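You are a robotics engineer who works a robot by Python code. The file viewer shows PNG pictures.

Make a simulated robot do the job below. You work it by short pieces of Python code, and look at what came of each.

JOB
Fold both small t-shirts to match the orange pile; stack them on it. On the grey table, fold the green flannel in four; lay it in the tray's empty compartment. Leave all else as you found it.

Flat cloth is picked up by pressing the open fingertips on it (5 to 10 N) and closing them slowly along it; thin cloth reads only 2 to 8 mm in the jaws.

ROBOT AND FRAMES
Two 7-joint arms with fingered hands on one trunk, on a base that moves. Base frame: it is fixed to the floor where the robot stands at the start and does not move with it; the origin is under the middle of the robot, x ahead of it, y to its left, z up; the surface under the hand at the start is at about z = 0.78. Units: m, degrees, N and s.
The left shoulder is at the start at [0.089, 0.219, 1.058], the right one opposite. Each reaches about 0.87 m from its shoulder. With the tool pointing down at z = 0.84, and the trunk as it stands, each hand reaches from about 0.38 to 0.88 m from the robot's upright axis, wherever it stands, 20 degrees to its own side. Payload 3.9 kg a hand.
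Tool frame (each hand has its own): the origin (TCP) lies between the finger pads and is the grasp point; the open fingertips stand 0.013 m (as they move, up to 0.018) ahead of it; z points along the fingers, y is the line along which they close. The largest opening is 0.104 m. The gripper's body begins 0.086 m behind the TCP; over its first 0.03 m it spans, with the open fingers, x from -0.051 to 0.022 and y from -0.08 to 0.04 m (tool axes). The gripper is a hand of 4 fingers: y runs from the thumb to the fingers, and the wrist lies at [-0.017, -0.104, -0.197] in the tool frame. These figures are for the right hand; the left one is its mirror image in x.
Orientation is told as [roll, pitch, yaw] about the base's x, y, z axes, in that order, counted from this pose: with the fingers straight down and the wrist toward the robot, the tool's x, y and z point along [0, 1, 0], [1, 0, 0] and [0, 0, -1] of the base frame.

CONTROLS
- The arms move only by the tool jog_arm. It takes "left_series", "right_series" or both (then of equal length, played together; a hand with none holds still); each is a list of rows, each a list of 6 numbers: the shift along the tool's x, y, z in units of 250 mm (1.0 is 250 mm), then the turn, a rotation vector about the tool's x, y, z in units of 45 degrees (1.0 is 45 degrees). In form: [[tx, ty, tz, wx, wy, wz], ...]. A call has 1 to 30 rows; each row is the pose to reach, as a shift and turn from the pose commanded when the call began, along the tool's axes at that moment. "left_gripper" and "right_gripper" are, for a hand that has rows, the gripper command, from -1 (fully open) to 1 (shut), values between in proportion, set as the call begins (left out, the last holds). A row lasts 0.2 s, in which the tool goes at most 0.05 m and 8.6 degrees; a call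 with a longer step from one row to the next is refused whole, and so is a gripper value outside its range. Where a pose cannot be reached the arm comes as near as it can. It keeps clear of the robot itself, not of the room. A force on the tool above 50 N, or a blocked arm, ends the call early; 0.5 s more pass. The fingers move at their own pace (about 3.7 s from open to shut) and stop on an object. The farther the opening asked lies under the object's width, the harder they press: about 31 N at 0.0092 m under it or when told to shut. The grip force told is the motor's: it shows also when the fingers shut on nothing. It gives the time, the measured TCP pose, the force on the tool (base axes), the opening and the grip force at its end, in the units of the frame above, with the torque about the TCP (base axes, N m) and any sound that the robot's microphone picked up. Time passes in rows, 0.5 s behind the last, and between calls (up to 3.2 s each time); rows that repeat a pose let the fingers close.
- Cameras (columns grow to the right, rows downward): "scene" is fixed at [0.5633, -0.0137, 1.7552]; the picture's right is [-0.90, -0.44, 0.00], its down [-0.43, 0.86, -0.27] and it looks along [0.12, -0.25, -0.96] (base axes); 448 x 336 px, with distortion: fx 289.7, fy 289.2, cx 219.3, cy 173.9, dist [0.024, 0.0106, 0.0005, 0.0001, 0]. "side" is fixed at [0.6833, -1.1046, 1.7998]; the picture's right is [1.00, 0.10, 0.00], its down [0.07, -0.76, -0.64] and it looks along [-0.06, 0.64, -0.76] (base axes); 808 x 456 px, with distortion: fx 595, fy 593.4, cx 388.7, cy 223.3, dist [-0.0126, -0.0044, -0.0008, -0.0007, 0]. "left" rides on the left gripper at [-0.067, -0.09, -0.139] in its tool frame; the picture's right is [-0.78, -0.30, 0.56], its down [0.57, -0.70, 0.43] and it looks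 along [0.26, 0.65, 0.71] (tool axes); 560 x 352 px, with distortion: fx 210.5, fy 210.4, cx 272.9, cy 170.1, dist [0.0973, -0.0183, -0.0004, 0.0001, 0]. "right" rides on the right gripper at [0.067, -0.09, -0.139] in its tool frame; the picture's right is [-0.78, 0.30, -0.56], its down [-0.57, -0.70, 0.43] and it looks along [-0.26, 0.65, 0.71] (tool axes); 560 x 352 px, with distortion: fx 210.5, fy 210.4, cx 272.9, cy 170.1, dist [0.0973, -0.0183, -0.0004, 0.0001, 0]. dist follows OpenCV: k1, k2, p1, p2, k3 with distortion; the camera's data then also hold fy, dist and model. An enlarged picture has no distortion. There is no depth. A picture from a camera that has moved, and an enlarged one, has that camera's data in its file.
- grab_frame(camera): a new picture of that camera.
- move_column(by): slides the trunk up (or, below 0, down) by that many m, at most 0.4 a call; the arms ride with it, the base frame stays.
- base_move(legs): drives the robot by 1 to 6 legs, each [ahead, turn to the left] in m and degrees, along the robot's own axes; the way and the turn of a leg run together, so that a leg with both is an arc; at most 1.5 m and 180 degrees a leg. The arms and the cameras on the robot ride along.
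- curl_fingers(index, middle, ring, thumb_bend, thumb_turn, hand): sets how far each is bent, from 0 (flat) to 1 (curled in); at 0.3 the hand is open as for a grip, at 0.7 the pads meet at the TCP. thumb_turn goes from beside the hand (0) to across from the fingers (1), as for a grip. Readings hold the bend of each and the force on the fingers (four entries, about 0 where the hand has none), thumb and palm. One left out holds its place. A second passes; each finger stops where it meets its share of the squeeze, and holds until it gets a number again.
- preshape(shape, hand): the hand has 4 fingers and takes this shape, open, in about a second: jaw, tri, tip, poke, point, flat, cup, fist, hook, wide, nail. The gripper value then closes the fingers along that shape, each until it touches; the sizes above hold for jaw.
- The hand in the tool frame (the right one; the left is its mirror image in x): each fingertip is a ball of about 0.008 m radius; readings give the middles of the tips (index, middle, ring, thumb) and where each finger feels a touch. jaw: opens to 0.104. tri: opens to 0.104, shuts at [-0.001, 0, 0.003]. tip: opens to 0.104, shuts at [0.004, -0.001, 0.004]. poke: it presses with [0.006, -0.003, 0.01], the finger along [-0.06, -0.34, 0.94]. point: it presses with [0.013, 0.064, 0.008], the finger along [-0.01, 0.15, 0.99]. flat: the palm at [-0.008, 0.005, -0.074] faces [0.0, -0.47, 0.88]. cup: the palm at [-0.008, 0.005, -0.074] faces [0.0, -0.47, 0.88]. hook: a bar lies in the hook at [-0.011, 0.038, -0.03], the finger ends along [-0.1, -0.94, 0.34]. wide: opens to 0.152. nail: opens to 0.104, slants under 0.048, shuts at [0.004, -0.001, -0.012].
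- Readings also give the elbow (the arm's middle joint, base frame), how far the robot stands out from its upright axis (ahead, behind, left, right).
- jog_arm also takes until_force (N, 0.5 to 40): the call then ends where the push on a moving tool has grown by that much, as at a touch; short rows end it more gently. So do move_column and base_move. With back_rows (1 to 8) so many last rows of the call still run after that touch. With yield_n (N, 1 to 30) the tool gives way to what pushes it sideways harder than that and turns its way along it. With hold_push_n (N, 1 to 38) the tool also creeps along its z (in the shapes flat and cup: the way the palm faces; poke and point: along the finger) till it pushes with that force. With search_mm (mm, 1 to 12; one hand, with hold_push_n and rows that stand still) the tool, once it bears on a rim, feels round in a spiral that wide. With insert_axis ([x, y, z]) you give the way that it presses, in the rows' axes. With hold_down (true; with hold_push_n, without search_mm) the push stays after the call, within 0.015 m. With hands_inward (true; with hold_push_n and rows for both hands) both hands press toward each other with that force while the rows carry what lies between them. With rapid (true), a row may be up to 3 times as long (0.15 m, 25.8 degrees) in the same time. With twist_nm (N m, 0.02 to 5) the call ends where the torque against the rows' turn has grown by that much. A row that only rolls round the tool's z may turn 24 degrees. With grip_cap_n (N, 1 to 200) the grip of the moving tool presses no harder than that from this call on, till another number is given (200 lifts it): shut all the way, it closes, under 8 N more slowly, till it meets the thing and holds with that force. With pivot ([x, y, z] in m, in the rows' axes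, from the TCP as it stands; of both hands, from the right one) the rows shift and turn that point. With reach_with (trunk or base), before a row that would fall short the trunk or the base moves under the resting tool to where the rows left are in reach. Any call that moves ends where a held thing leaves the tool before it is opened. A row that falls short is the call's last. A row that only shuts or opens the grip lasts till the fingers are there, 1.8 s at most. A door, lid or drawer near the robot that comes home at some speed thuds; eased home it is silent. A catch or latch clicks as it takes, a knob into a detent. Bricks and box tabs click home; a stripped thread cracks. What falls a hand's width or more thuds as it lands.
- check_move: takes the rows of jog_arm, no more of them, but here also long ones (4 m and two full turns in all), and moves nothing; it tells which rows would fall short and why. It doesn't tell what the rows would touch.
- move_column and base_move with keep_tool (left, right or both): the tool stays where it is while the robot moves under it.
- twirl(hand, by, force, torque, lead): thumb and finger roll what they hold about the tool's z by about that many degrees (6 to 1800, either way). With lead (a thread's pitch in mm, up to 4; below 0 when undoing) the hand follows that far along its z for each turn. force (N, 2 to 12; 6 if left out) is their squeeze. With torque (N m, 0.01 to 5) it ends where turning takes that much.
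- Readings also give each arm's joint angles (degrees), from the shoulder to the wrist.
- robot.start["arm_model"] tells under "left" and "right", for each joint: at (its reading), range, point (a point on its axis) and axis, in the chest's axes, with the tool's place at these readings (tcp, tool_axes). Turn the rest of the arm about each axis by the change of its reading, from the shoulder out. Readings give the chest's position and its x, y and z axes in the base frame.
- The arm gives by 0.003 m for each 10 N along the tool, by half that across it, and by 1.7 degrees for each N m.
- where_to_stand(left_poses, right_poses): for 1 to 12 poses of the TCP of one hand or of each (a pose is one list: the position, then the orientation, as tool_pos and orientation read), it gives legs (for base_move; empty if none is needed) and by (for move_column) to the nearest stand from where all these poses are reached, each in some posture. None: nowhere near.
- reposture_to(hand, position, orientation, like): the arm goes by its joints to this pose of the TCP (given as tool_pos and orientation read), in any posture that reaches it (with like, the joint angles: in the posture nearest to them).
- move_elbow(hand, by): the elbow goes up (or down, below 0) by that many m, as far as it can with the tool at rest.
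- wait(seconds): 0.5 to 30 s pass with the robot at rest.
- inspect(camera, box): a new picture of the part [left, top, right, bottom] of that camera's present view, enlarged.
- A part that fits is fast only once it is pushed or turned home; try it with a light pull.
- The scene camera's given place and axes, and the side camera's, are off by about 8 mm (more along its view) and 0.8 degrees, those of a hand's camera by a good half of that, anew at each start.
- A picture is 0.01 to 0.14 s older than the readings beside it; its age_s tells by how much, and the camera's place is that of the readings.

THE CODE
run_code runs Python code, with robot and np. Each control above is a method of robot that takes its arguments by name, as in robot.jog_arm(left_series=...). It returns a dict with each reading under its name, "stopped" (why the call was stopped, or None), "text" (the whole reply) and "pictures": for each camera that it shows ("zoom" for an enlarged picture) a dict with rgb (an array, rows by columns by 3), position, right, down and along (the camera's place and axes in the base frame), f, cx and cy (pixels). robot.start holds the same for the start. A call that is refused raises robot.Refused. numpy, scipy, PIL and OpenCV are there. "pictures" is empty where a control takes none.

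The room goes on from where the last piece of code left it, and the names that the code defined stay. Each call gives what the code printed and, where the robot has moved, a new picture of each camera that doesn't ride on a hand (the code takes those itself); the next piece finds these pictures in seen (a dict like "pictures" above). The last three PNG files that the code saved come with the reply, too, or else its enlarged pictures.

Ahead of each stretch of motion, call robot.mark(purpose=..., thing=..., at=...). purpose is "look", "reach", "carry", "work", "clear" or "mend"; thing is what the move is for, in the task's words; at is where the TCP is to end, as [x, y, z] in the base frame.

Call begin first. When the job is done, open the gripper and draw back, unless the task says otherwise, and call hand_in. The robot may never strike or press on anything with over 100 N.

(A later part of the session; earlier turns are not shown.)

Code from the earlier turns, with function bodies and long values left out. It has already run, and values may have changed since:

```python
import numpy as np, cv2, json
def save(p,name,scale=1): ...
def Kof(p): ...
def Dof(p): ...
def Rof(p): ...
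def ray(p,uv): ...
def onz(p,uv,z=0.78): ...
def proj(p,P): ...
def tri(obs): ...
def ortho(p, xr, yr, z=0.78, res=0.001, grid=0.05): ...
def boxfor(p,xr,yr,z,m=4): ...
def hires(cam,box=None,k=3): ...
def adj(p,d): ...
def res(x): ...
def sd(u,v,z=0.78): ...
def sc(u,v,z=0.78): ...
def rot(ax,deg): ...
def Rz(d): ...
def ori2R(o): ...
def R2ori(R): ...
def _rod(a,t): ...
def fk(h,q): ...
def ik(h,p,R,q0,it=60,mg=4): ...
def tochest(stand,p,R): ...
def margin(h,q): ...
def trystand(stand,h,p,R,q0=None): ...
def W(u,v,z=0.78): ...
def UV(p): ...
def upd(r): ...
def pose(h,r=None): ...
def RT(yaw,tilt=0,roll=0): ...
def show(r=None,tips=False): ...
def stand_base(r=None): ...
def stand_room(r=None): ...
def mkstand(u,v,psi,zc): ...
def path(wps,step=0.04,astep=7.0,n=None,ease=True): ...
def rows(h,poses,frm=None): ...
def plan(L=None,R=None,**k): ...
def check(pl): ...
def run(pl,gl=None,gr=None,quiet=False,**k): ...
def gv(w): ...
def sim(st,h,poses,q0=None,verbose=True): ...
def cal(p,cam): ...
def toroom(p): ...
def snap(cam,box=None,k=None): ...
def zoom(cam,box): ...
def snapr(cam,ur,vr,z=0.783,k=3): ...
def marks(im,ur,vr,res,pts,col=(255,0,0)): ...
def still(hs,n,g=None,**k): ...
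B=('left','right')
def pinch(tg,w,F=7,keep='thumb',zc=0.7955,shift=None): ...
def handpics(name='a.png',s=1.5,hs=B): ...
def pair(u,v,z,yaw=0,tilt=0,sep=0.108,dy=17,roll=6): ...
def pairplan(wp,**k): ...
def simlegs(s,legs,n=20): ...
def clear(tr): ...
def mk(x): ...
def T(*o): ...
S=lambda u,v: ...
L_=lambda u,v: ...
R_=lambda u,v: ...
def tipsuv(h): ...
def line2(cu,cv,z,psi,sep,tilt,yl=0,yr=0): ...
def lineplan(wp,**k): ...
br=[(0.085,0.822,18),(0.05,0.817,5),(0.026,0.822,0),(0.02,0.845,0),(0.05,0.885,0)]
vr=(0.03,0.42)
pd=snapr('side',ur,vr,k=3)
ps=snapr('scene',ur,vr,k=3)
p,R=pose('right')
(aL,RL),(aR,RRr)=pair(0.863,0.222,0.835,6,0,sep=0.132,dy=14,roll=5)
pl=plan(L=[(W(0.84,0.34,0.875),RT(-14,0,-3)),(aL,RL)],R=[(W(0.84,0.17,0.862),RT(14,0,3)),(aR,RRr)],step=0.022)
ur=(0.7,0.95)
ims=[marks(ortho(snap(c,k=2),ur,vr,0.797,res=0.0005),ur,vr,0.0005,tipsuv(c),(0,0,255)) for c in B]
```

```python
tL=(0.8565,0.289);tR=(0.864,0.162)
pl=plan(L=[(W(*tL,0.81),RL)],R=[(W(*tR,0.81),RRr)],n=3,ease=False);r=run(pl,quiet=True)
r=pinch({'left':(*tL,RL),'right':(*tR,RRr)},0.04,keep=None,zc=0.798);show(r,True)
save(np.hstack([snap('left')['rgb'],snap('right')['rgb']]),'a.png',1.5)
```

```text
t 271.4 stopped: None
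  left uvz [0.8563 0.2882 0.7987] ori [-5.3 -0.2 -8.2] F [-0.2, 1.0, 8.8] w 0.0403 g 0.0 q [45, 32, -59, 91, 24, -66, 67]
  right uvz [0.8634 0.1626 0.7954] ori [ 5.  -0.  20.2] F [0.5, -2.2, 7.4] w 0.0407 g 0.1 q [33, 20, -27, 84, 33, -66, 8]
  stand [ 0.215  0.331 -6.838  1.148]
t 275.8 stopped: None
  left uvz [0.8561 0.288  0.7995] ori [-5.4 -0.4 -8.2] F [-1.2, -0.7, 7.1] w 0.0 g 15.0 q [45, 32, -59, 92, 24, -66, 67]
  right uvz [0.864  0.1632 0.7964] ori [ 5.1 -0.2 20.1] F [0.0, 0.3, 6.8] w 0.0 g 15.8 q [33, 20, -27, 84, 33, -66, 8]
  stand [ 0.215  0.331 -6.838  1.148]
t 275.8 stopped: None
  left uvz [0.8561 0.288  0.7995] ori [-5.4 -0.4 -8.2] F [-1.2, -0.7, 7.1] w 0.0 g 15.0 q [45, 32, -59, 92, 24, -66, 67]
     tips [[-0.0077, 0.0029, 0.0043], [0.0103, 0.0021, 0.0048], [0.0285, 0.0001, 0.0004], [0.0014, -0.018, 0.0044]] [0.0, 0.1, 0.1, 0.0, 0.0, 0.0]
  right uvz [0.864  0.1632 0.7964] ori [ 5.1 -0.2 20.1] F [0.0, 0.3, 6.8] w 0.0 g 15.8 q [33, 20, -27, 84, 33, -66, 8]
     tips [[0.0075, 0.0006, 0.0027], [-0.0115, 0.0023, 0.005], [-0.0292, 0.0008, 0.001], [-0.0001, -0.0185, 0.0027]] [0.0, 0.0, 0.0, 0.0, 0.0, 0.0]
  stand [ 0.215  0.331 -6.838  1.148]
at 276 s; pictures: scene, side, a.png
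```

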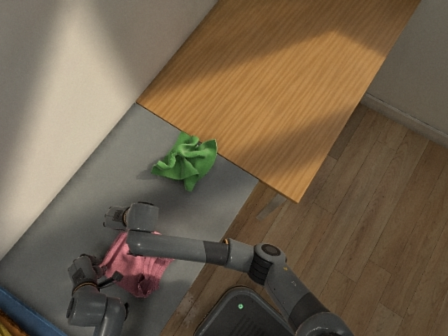

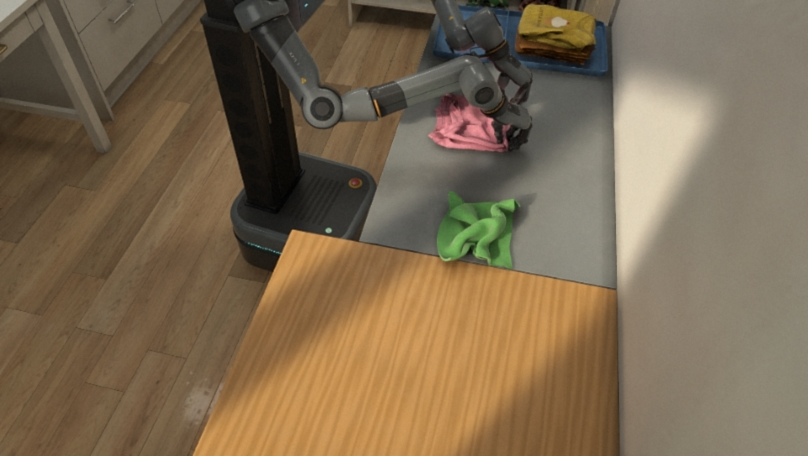

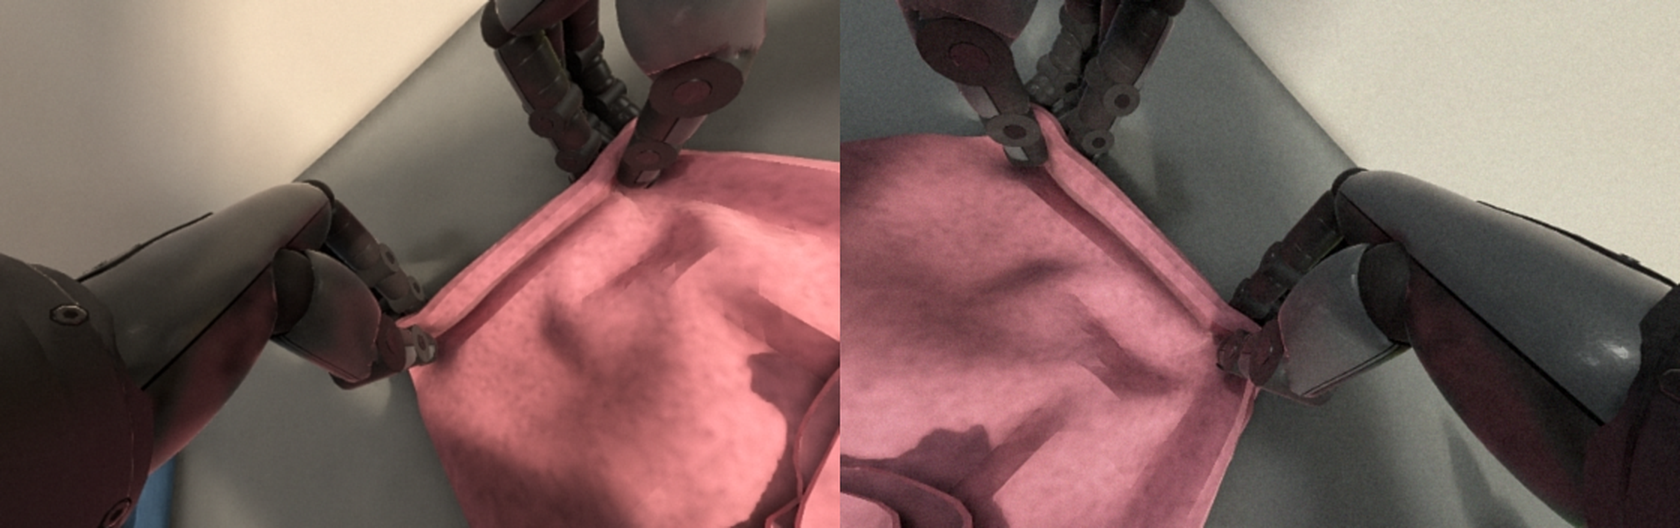

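```python
def P2(u,v,z,yaw,tilt,sep=0.1265):return dict(u=u,v=v,z=z,yaw=yaw,tilt=tilt,sep=sep,dy=14,roll=5)
robot.mark(purpose='carry',thing='pink t-shirt',at=W(0.80,0.26,1.12).tolist())
pl=pairplan([P2(0.856,0.226,0.85,4,0),P2(0.825,0.228,0.96,2,5),P2(0.805,0.24,1.06,-3,12),P2(0.80,0.26,1.12,-7,18)],step=0.028)
check(pl);r=run(pl)
save(np.hstack([snap('left')['rgb'],snap('right')['rgb']]),'a.png',1.5)
save(zoom('side',[400,0,620,170]),'b.png',1.3)
s=stand_room();legs=[[0.0,28],[0.16,0]];tr=simlegs(s,legs);print(tr[-1],clear(tr))
st=mkstand(*tr[-1],s[3]);ps_=[pair(**w) for w in(P2(1.06,0.648,1.08,1,36),P2(0.945,0.648,0.98,1,36),P2(0.87,0.648,0.89,1,36),P2(0.815,0.648,0.89,1,14))]
sim(st,'left',[p[0] for p in ps_]);sim(st,'right',[p[1] for p in ps_])
```

```text
every row is in reach
left fingertips at the last pose, as now bent (base frame): [[0.845, 0.199, 1.113], [0.854, 0.215, 1.111], [0.861, 0.232, 1.115], [0.832, 0.216, 1.106]]
right fingertips at the last pose, as now bent (base frame): [[0.815, 0.093, 1.112], [0.817, 0.075, 1.111], [0.815, 0.057, 1.114], [0.796, 0.086, 1.106]]
t 279.3 stopped: None
  left uvz [0.8093 0.3214 1.1153] ori [ -0.2 -17.4 -21.8] F [-0.3, 0.3, -0.1] w 0.0 g 15.3 q [57, 49, -36, 124, 40, -86, 54]
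  right uvz [0.794  0.1971 1.1148] ori [  0.4 -17.3   7.5] F [0.3, -0.6, -0.5] w 0.0 g 15.1 q [47, 22, -22, 121, 21, -100, 34]
  stand [ 0.217  0.331 -6.832  1.149]
[ 0.36637288  0.38876523 21.16751929] [np.float64(0.314), np.float64(0.322), np.float64(0.126)]
   left [1.06 0.71 1.08] [ 59  43 -43  90  45 -37  21] err 0.0 0.0 m 54 elb [0.54 0.84 1.07]
   left [0.94 0.71 0.98] [ 32  53 -38 114  28 -33  32] err 0.0 0.0 m 30 elb [0.43 0.87 1.01]
   left [0.87 0.71 0.89] [ 12  55 -38 119   9 -22  39] err 0.0 0.0 m 25 elb [0.34 0.86 0.98]
   left [0.81 0.71 0.89] [ 26  74 -46 130  40 -38  39] err 0.0 0.0 m 14 elb [0.35 0.91 1.08]
   right [1.06 0.58 1.08] [ 50  22 -37  96  -9 -78  53] err 0.0 0.0 m 37 elb [0.77 0.25 1.  ]
   right [0.95 0.58 0.98] [ 28  12 -43 108 -32 -79  54] err 0.0 0.0 m 35 elb [0.67 0.24 0.91]
   right [0.87 0.58 0.89] [ 12   9 -52 108 -49 -74  62] err 0.0 0.0 m 32 elb [0.59 0.21 0.87]
   right [0.82 0.58 0.89] [ 12   2 -50 115 -32 -92  52] err 0.0 0.0 m 23 elb [0.58 0.25 0.87]
at 280 s; pictures: scene, side, a.png, b.png
```

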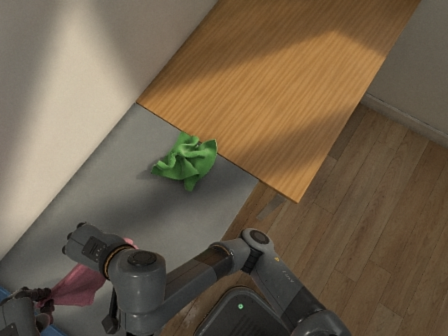

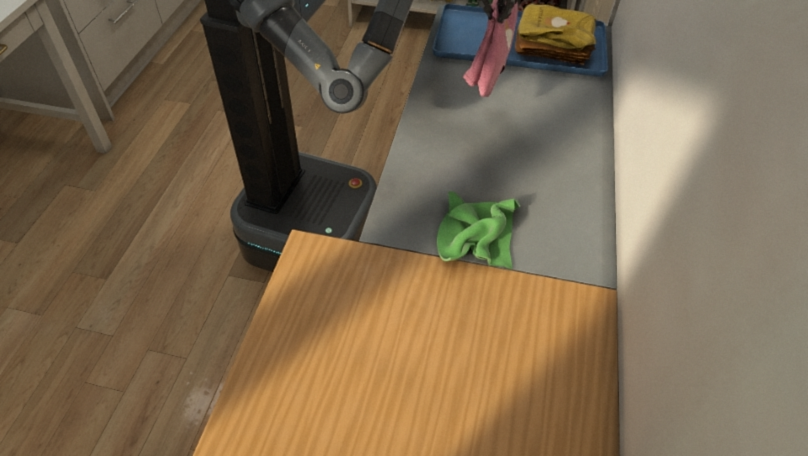

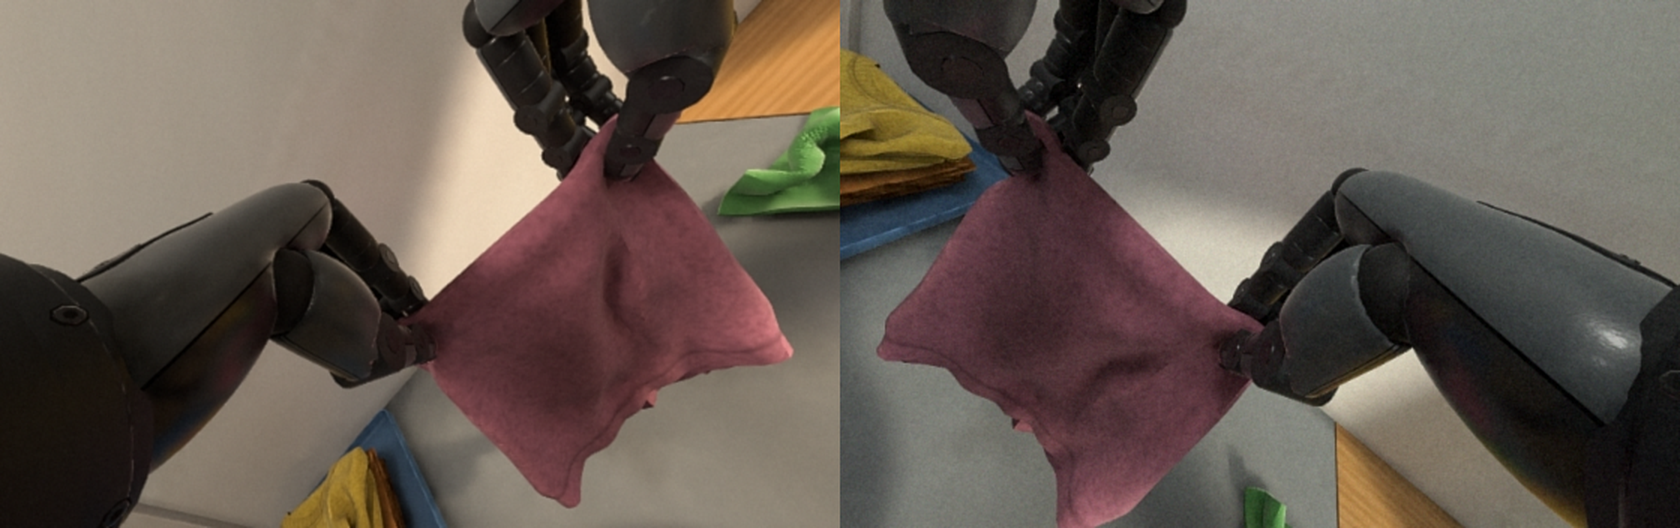

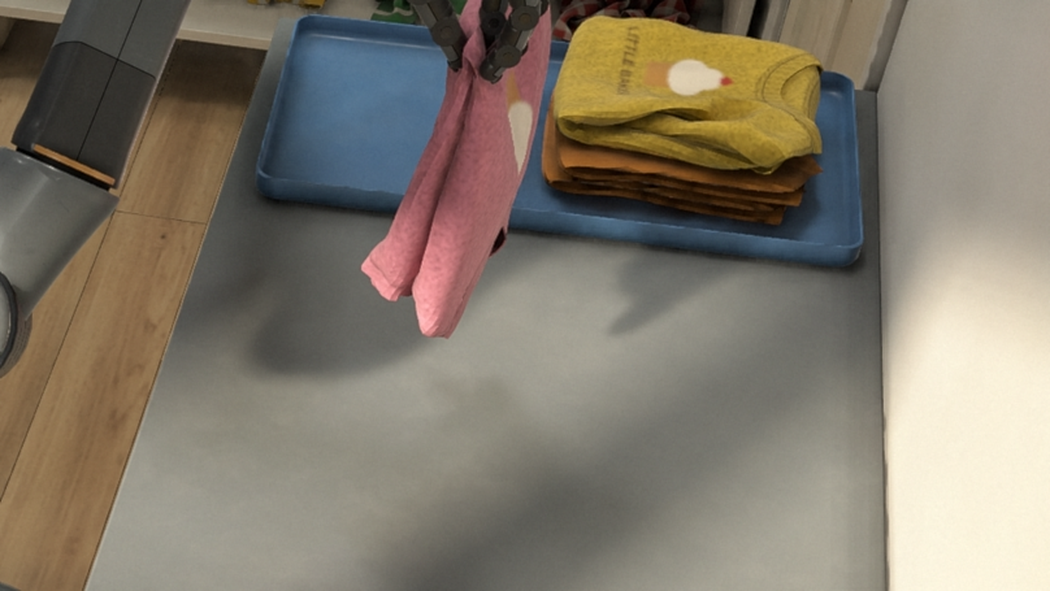

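```python
robot.mark(purpose='carry',thing='pink t-shirt',at=W(0.872,0.647,0.89).tolist())
legs=[[0,46],[0.15,0],[0.04,-24]];tr=simlegs(s,legs);print(tr[-1],clear(tr))
r=upd(robot.base_move(legs=legs));show(r)
pl=pairplan([P2(1.0,0.635,1.105,7,28),P2(1.058,0.647,1.082,1,38)],step=0.02)
check(pl);r=run(pl)
save(np.hstack([snap('left')['rgb'],snap('right')['rgb']]),'a.png',1.5)
zs=zoom('side',[480,0,640,90]);save(zs,'b.png',1.5)
```

```text
[ 0.36879175  0.4438592  15.16751929] [np.float64(0.314), np.float64(0.322), np.float64(0.079)]
t 284.9 stopped: None
  left uvz [0.9168 0.6659 1.1152] ori [ -0.2 -17.3   1.1] F [-0.2, -0.1, 0.0] w 0.0 g 14.4 q [57, 50, -37, 125, 40, -86, 54]
  right uvz [0.9512 0.5451 1.1145] ori [  0.5 -17.3  30.4] F [0.4, -0.3, -0.6] w 0.0 g 14.8 q [47, 22, -22, 121, 21, -100, 34]
  stand [ 0.368  0.444 16.035  1.148]
every row is in reach
left fingertips at the last pose, as now bent (base frame): [[1.146, 0.55, 1.081], [1.153, 0.567, 1.081], [1.156, 0.585, 1.085], [1.135, 0.565, 1.069]]
right fingertips at the last pose, as now bent (base frame): [[1.131, 0.44, 1.08], [1.136, 0.423, 1.081], [1.134, 0.405, 1.085], [1.117, 0.43, 1.069]]
t 287.5 stopped: None
  left uvz [1.0569 0.7101 1.0822] ori [  5.6 -36.9 -16.4] F [-0.6, 0.1, 0.2] w 0.0 g 15.1 q [51, 44, -39, 99, 31, -42, 32]
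  right uvz [1.0589 0.5841 1.0822] ori [ -5.9 -36.5  18.6] F [0.6, -0.5, -0.5] w 0.0 g 15.0 q [47, 22, -35, 101, -10, -75, 48]
  stand [ 0.368  0.445 15.982  1.148]
at 288 s; pictures: scene, side, a.png, b.png
```

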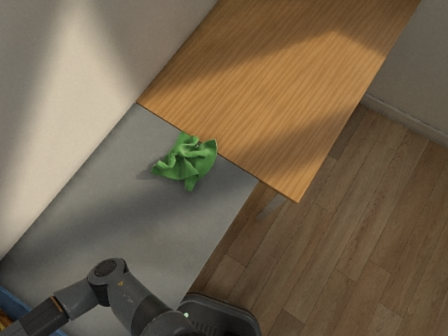

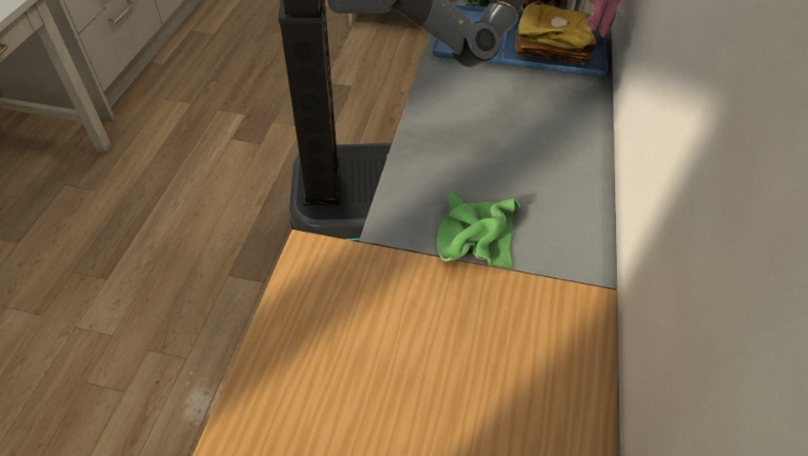

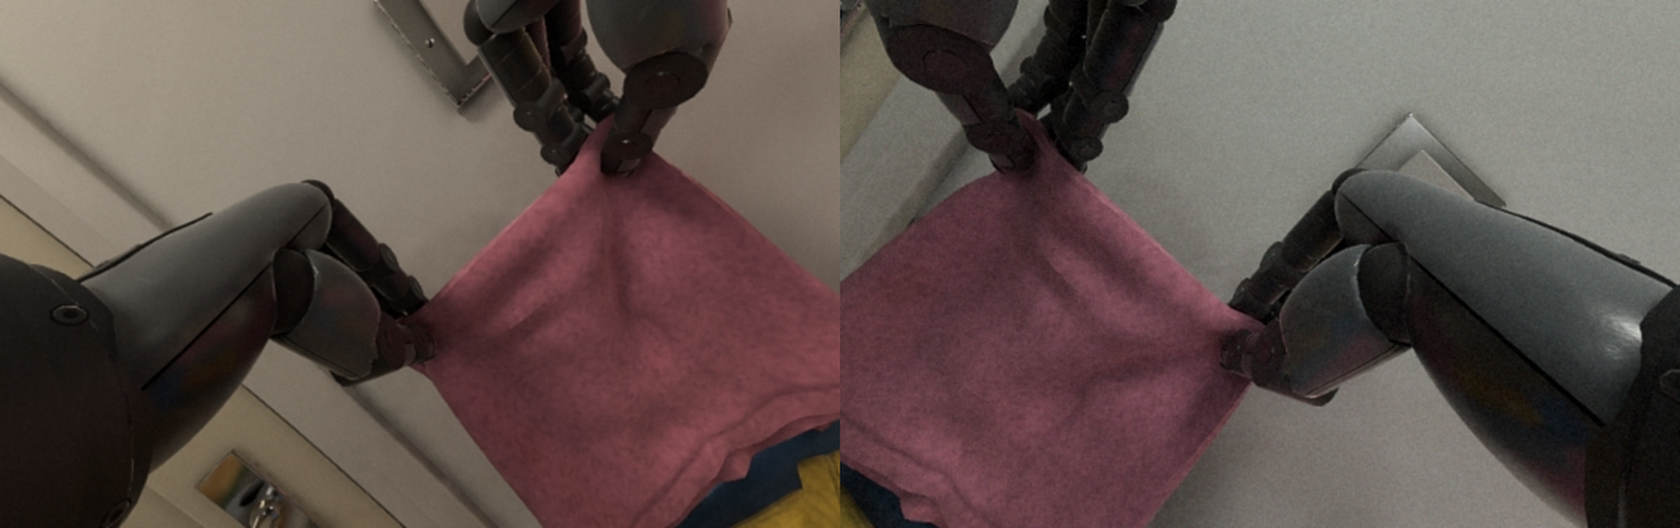

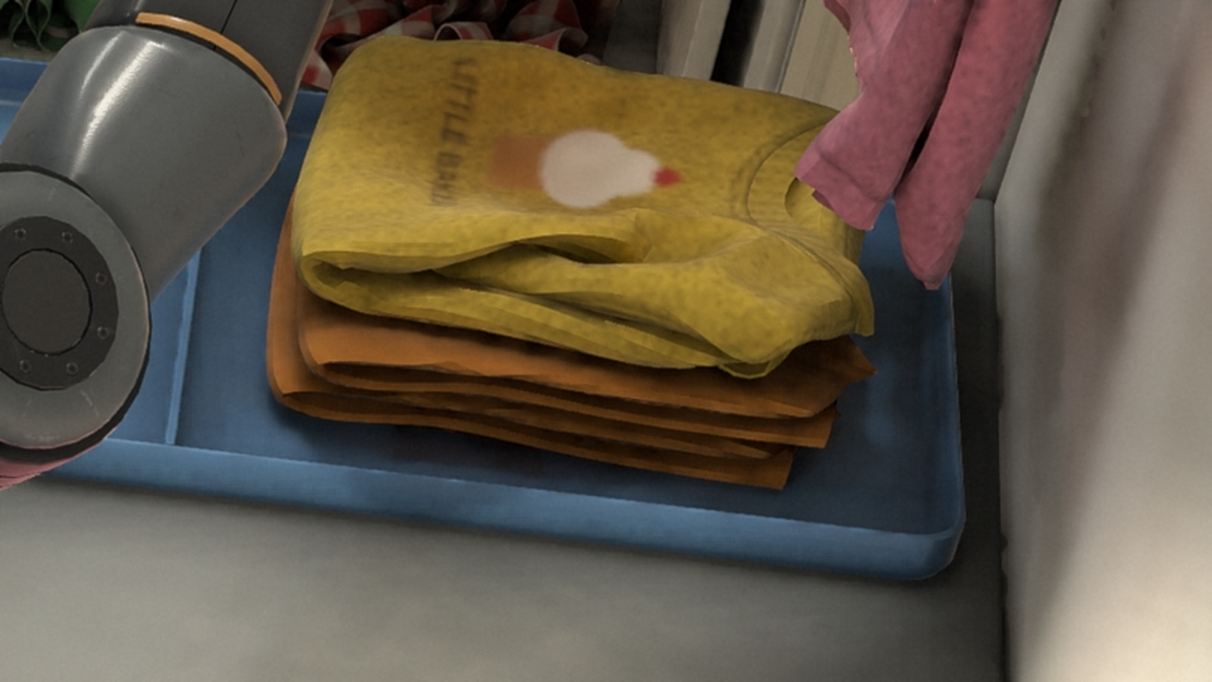

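```python
pl=pairplan([P2(1.066,0.647,1.05,1,38),P2(1.045,0.647,1.033,1,38),P2(1.0,0.647,1.016,1,38),P2(0.943,0.646,0.978,1,37),P2(0.896,0.646,0.928,1,36),P2(0.871,0.646,0.888,1,36)],step=0.018)
check(pl);r=run(pl)
save(np.hstack([snap('left')['rgb'],snap('right')['rgb']]),'a.png',1.5)
zs=zoom('side',[480,0,640,90]);save(zs,'b.png',1.5)
```

```text
every row is in reach
left fingertips at the last pose, as now bent (base frame): [[0.961, 0.576, 0.887], [0.968, 0.593, 0.887], [0.97, 0.611, 0.891], [0.949, 0.59, 0.876]]
right fingertips at the last pose, as now bent (base frame): [[0.946, 0.465, 0.886], [0.952, 0.447, 0.886], [0.949, 0.429, 0.89], [0.932, 0.454, 0.875]]
t 292.5 stopped: None
  left uvz [0.8692 0.7099 0.8886] ori [  5.  -34.7 -16.3] F [-0.4, -0.1, 0.4] w 0.0 g 15.4 q [3, 48, -33, 125, 1, -30, 38]
  right uvz [0.8718 0.583  0.8871] ori [ -4.7 -35.   17.9] F [1.1, -0.9, 0.1] w 0.0 g 15.1 q [17, 23, -59, 115, -42, -76, 69]
  stand [ 0.368  0.445 15.977  1.149]
at 293 s; pictures: scene, side, a.png, b.png
```

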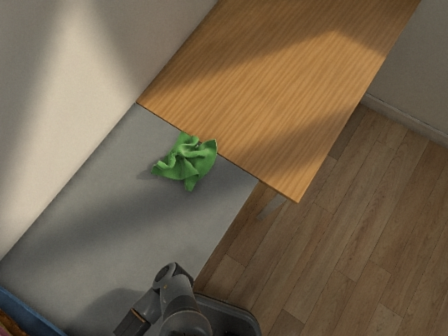

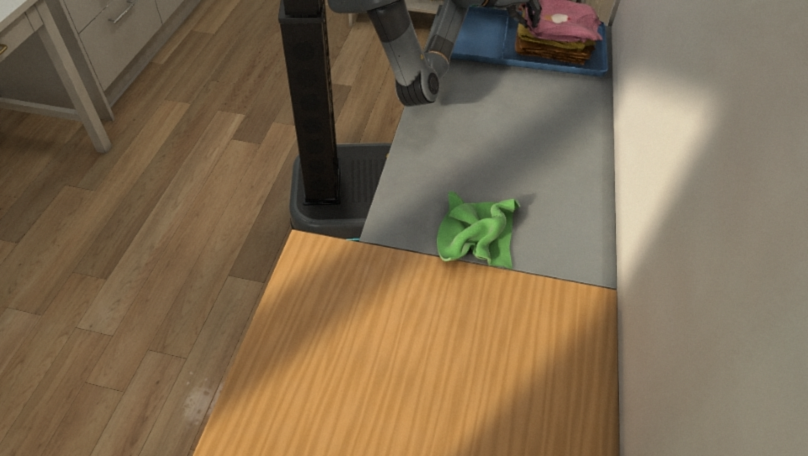

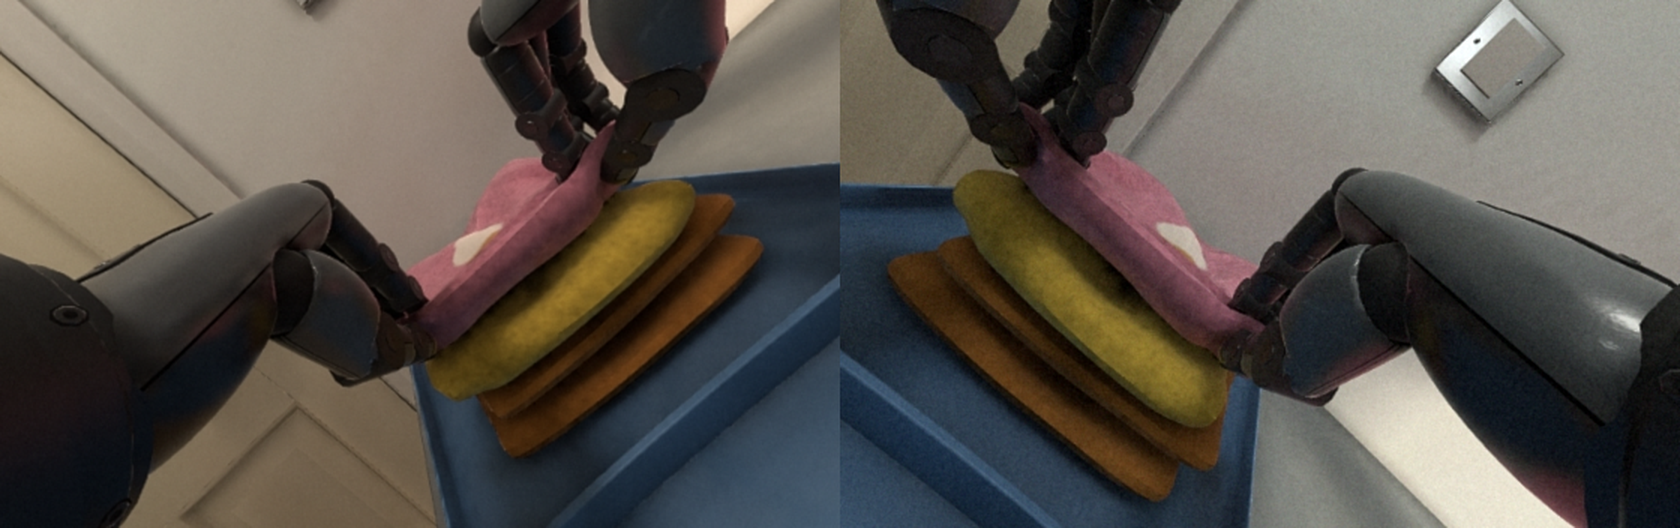

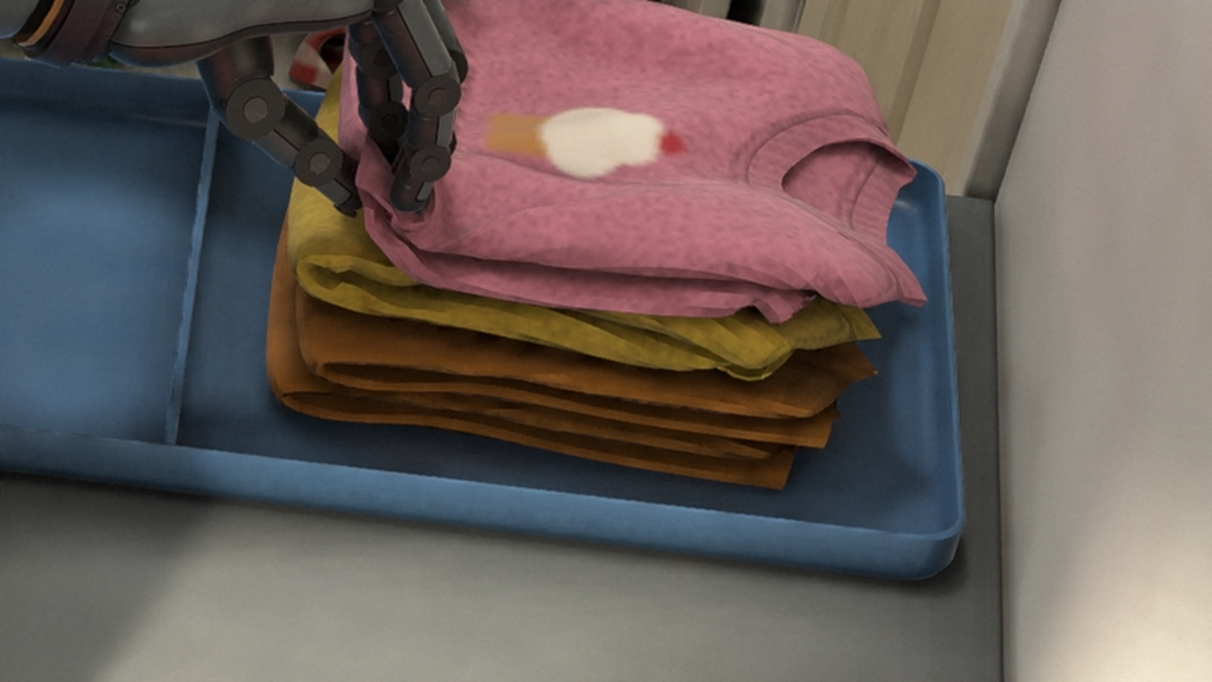

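```python
pl=pairplan([P2(0.863,0.646,0.881,1,36)],n=2,ease=False);r=run(pl,quiet=True)
robot.mark(purpose='clear',thing='pink t-shirt',at=W(0.81,0.63,0.98).tolist())
pl=pairplan([P2(0.859,0.646,0.887,1,33)],n=4,ease=False);r=run(pl,gl=gv(0.028),gr=gv(0.028),quiet=True)
pl=pairplan([P2(0.843,0.646,0.886,1,22),P2(0.82,0.646,0.884,1,14),P2(0.808,0.646,0.91,1,10),P2(0.83,0.625,0.985,8,5,0.24)],step=0.02)
check(pl);r=run(pl)
hl=snap('left',k=2);hr=snap('right',k=2)
save(np.hstack([hl['rgb'],hr['rgb']]),'a.png',0.8)
zs=zoom('side',[480,0,640,90]);save(zs,'b.png',1.5)
```

```text
every row is in reach
left fingertips at the last pose, as now bent (base frame): [[0.928, 0.611, 0.984], [0.933, 0.631, 0.983], [0.937, 0.65, 0.985], [0.886, 0.631, 0.981]]
right fingertips at the last pose, as now bent (base frame): [[0.928, 0.4, 0.984], [0.933, 0.38, 0.983], [0.938, 0.361, 0.985], [0.887, 0.38, 0.98]]
t 301.4 stopped: None
  left uvz [0.8139 0.7446 0.9852] ori [-3.8 -4.5 -6. ] F [-0.3, -0.1, -0.2] w 0.0299 g 0.0 q [26, 73, -24, 138, 58, -67, 43]
  right uvz [0.8466 0.5064 0.9852] ori [ 3.9 -4.6 22. ] F [0.3, -0.7, 0.0] w 0.0299 g 0.1 q [23, 14, -30, 136, 4, -110, 38]
  stand [ 0.368  0.445 15.977  1.148]
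at 301 s; pictures: scene, side, a.png, b.png
```

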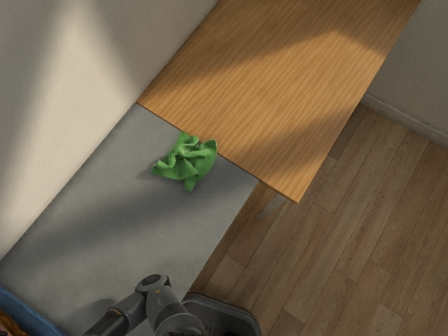

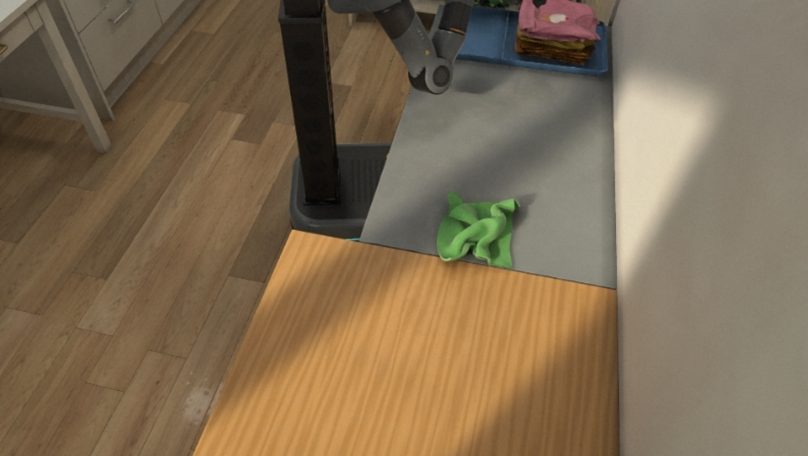

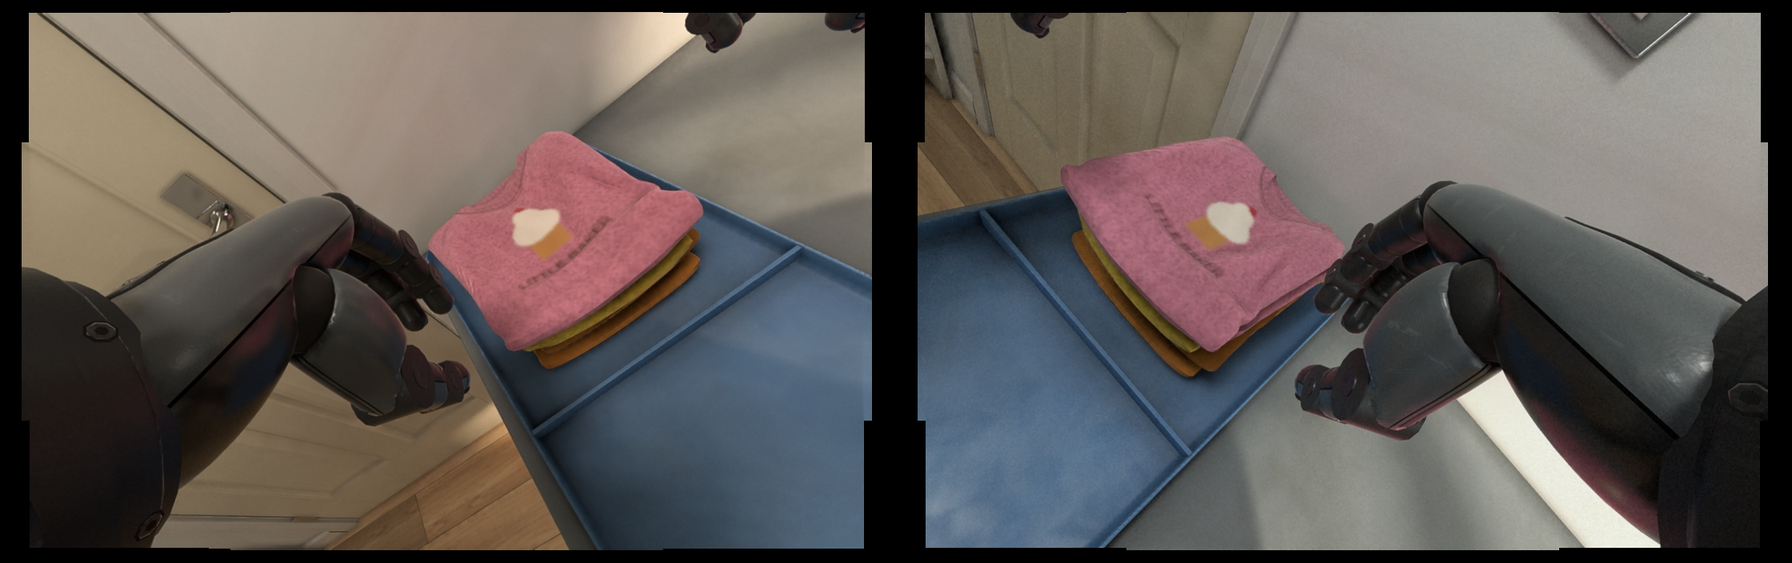

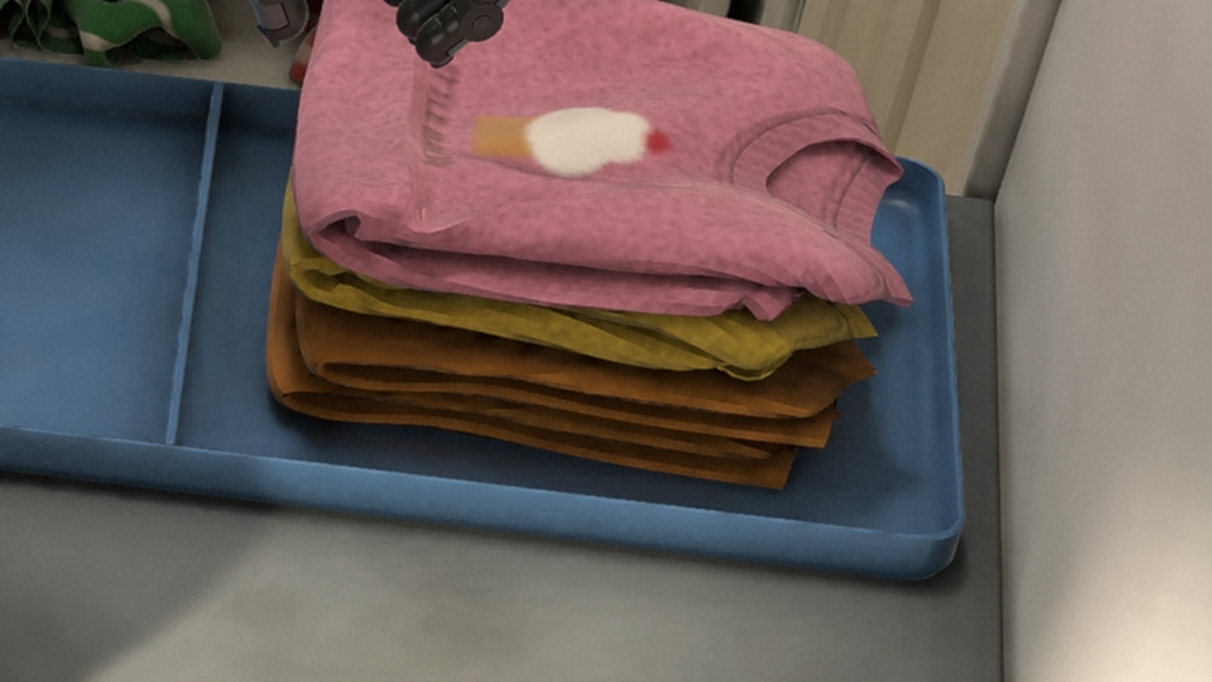

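```python
print('cherry',T(L_(518,212),R_(1254,211),S(657,142)))
print('near right',T(L_(702,208),R_(1214,351),S(308,238)),'near left',T(L_(513,349),R_(1061,172)))
f1=zoom('scene',[143,122,223,198]);f2=zoom('side',[415,183,545,273])
save(f1,'a.png',2.6);save(f2,'b.png',1.6);print(f1['rgb'].shape,f2['rgb'].shape)
```

```text
cherry (array([0.979, 0.647, 0.867]), array([0.0011, 0.0014, 0.0006]))
near right (array([0.853, 0.551, 0.866]), array([0.0036, 0.0039, 0.0013])) near left (array([0.842, 0.729, 0.879]), array([0.0018, 0.0018]))
(333, 448, 3) (455, 808, 3)
at 301 s; pictures: a.png, b.png
```

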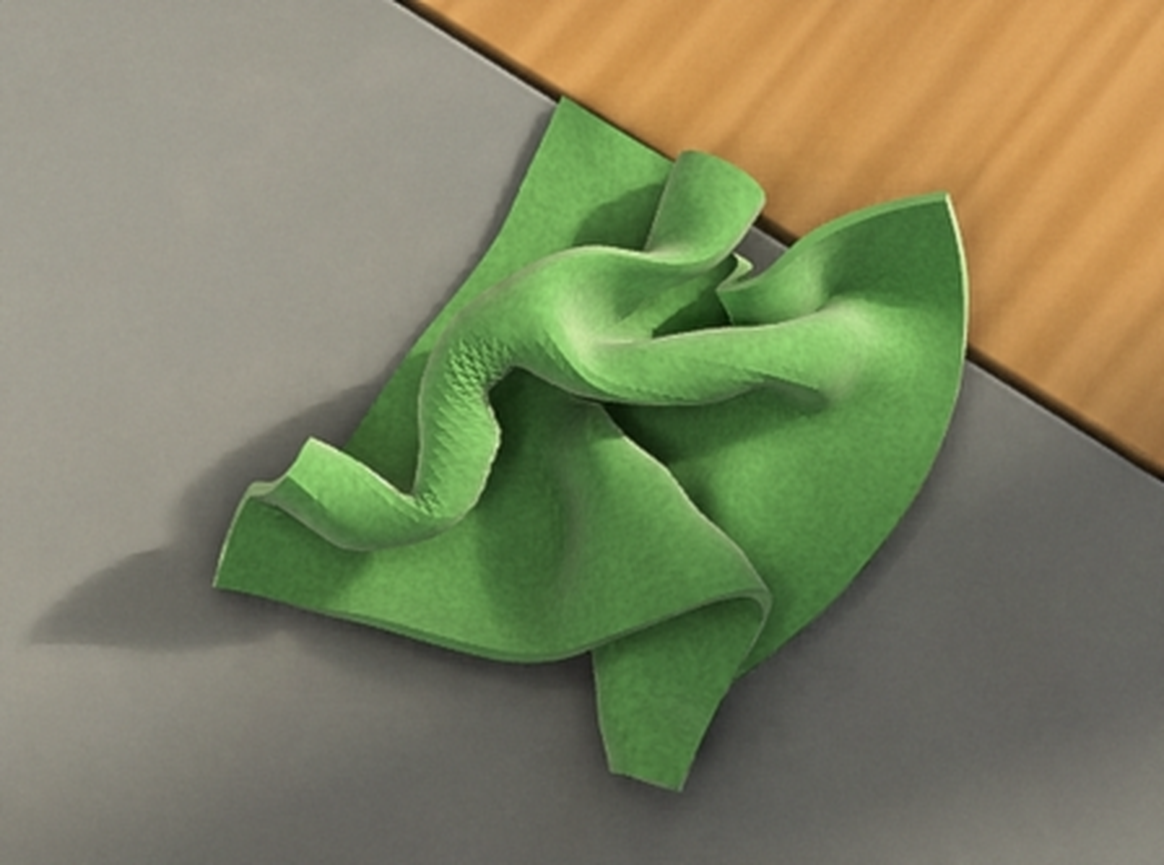

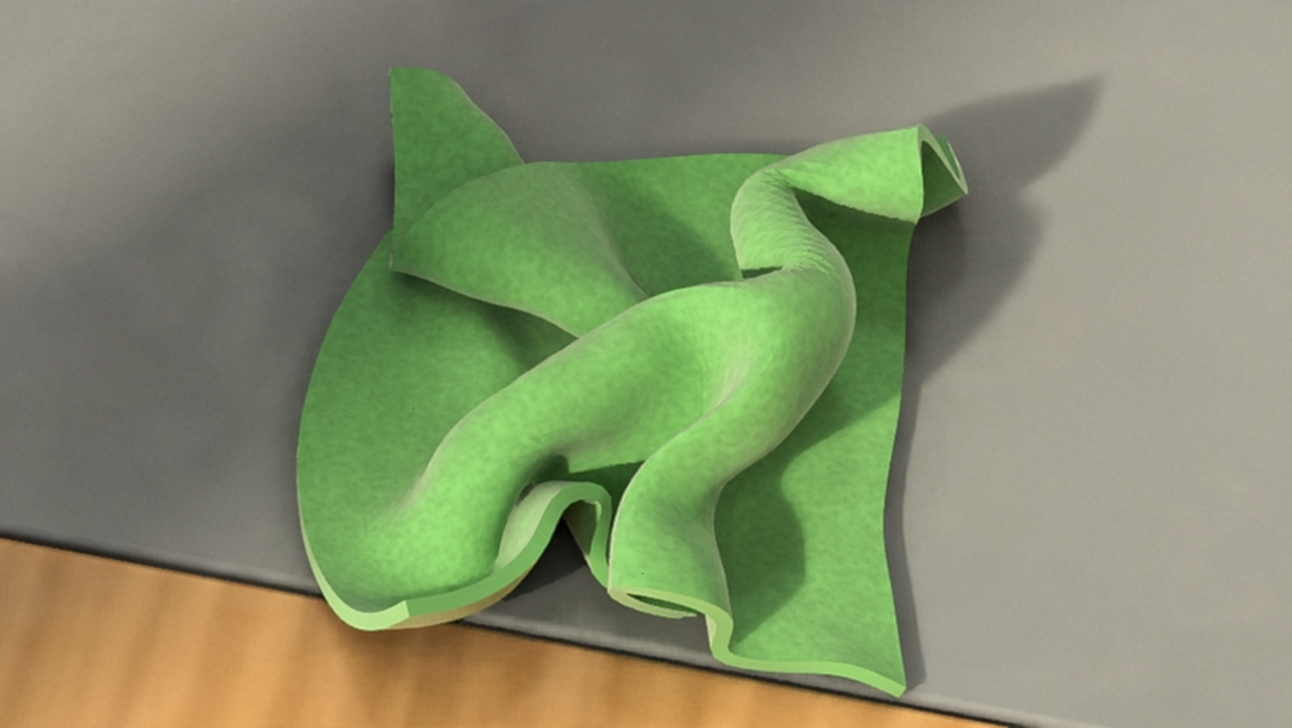

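```python
F1=lambda u,v:(f1,(u/2.6,v/2.6));F2=lambda u,v:(f2,(u/1.6,v/1.6))
FC={}
for k,(a_,b_) in dict(A=((563,97),(902,688)),B=((946,194),(405,608)),C=((683,790),(390,70)),D=((215,586),(950,140)),Dr=((310,438),(918,215)),Dr2=((250,487),(920,127)),loop=((770,598),(392,268)),ridge=((575,325),(740,380))).items():
    FC[k],e=T(F1(*a_),F2(*b_));print(k,FC[k],e)
def match(pa,curve):
    best=None
    cv=np.array(curve,float);t=np.linspace(0,len(cv)-1,200);pts=np.stack([np.interp(t,np.arange(len(cv)),cv[:,i]) for i in(0,1)],1)
    for p in pts:
        X,e=tri([F1(*pa),F2(*p)])
        if best is None or e[0]<best[1]:best=(X,e[0])
    return best
nearS=[(405,608),(365,620),(325,590),(300,520),(300,430),(325,335),(385,238),(392,150),(390,70)]
for pa in[(966,290),(958,390),(920,490),(850,585),(790,640),(735,682),(705,735)]:
    print(pa,[np.round(onz(f1,(pa[0]/2.6,pa[1]/2.6),z_)[:2],3) for z_ in(0.785,0.80)])
fu=(0.66,0.98);fv=(-0.3,0.04)
save(np.hstack([ortho(f1,fu,fv,0.79,res=0.0005),ortho(f2,fu,fv,0.79,res=0.0005)]),'a.png')
```

```text
A [ 0.917 -0.227  0.783] [0.001 0.001]
B [ 0.789 -0.256  0.816] [0.0012 0.0012]
C [ 0.752 -0.06   0.804] [0.0001 0.0001]
D [ 0.91  -0.035  0.788] [0.0001 0.0001]
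Dr [ 0.904 -0.086  0.811] [0.0019 0.0019]
Dr2 [ 0.903 -0.062  0.823] [0.0044 0.0044]
loop [ 0.765 -0.125  0.794] [0.001 0.001]
ridge [ 0.861 -0.159  0.813] [0.0007 0.0007]
(966, 290) [array([ 0.774, -0.243]), array([ 0.771, -0.238])]
(958, 390) [array([ 0.758, -0.214]), array([ 0.755, -0.21 ])]
(920, 490) [array([ 0.749, -0.18 ]), array([ 0.746, -0.177])]
(850, 585) [array([ 0.75 , -0.143]), array([ 0.747, -0.14 ])]
(790, 640) [array([ 0.755, -0.119]), array([ 0.752, -0.116])]
(735, 682) [array([ 0.762, -0.099]), array([ 0.759, -0.096])]
(705, 735) [array([ 0.76, -0.08]), array([ 0.757, -0.078])]
at 301 s; pictures: a.png
```

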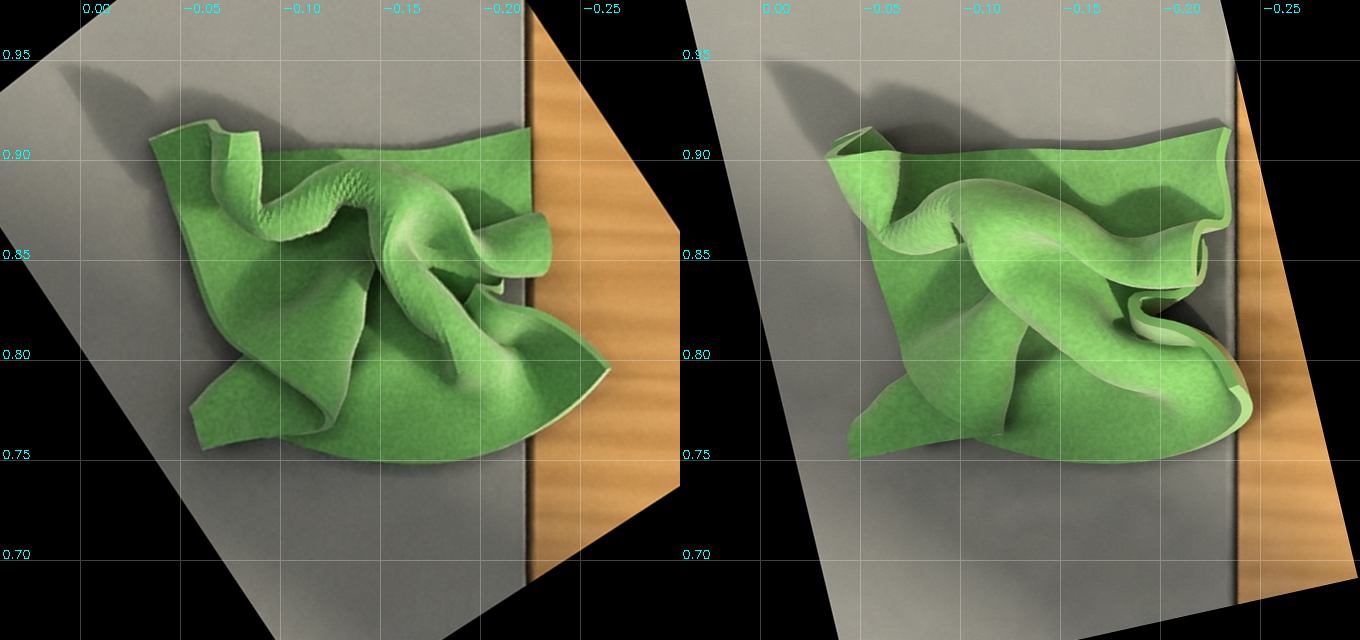

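```python
RA=RT(-100,0,-4);RB=RT(-70,0,5);tA=(0.891,-0.211);tB=(0.792,-0.243)
s=stand_room()
for legs in([[0,-97],[0.25,0],[0,16]],[[0,-99],[0.2,0],[0.08,22]]):
    tr=simlegs(s,legs);print(legs,tr[-1],clear(tr));st=mkstand(*tr[-1],1.148)
    sim(st,'left',[(W(*tA,0.795),RA),(W(0.85,-0.2,0.95),RT(-85)),(W(0.75,-0.26,1.1),RT(-65,10))]);sim(st,'right',[(W(*tB,0.805),RB),(W(0.70,-0.27,0.95),RT(-60)),(W(0.56,-0.35,1.1),RT(-55,10))])
```

```text
[[0, -97], [0.25, 0], [0, 16]] [  0.40652789   0.19809924 -65.02337542] [np.float64(0.153), np.float64(0.132), np.float64(0.077)]
   left [ 0.89 -0.21  0.8 ] [ 23  66 -36 105  71 -47   0] err 0.0 0.0 m 39 elb [0.91 0.23 1.04]
   left [ 0.85 -0.2   0.95] [ 29  79 -30 128  62 -62  36] err 0.0 0.0 m 16 elb [0.93 0.25 1.11]
   left [ 0.75 -0.26  1.1 ] [ 81  75 -63 132  58 -79  79] err 0.0 0.0 m 12 elb [0.92 0.15 1.22]
   right [ 0.79 -0.24  0.8 ] [ 56   6 -72  79  18 -81  90] err 0.0 0.0 m 29 elb [ 0.38 -0.17  0.99]
   right [ 0.7  -0.27  0.95] [ 84  39 -81 112  49 -80  92] err 0.0 0.0 m 32 elb [ 0.29 -0.26  1.16]
   right [ 0.56 -0.35  1.1 ] [ 84  76 -67 131  61 -71  72] err 0.0 0.0 m 13 elb [ 0.12 -0.23  1.23]
[[0, -99], [0.2, 0], [0.08, 22]] [  0.41635219   0.17088894 -61.02337542] [np.float64(0.115), np.float64(0.13), np.float64(0.077)]
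   left [ 0.89 -0.21  0.8 ] [ 24  65 -39 109  69 -48   1] err 0.0 0.0 m 35 elb [0.92 0.24 1.04]
   left [ 0.85 -0.2   0.95] [ 31  77 -32 131  61 -63  36] err 0.0 0.0 m 13 elb [0.93 0.25 1.1 ]
   left [ 0.75 -0.26  1.1 ] [ 84  73 -65 135  59 -80  81] err 0.0 0.0 m 9 elb [0.93 0.14 1.22]
   right [ 0.79 -0.24  0.8 ] [ 47   8 -66  88   9 -88  88] err 0.0 0.0 m 27 elb [ 0.38 -0.19  0.96]
   right [ 0.7  -0.27  0.95] [ 82  45 -81 121  49 -84  97] err 0.0 0.0 m 23 elb [ 0.3  -0.3   1.17]
   right [ 0.56 -0.35  1.1 ] [ 78  84 -60 140  62 -74  75] err 0.0 0.0 m 4 elb [ 0.12 -0.25  1.23]
at 301 s; pictures: none, as the robot has not moved
```

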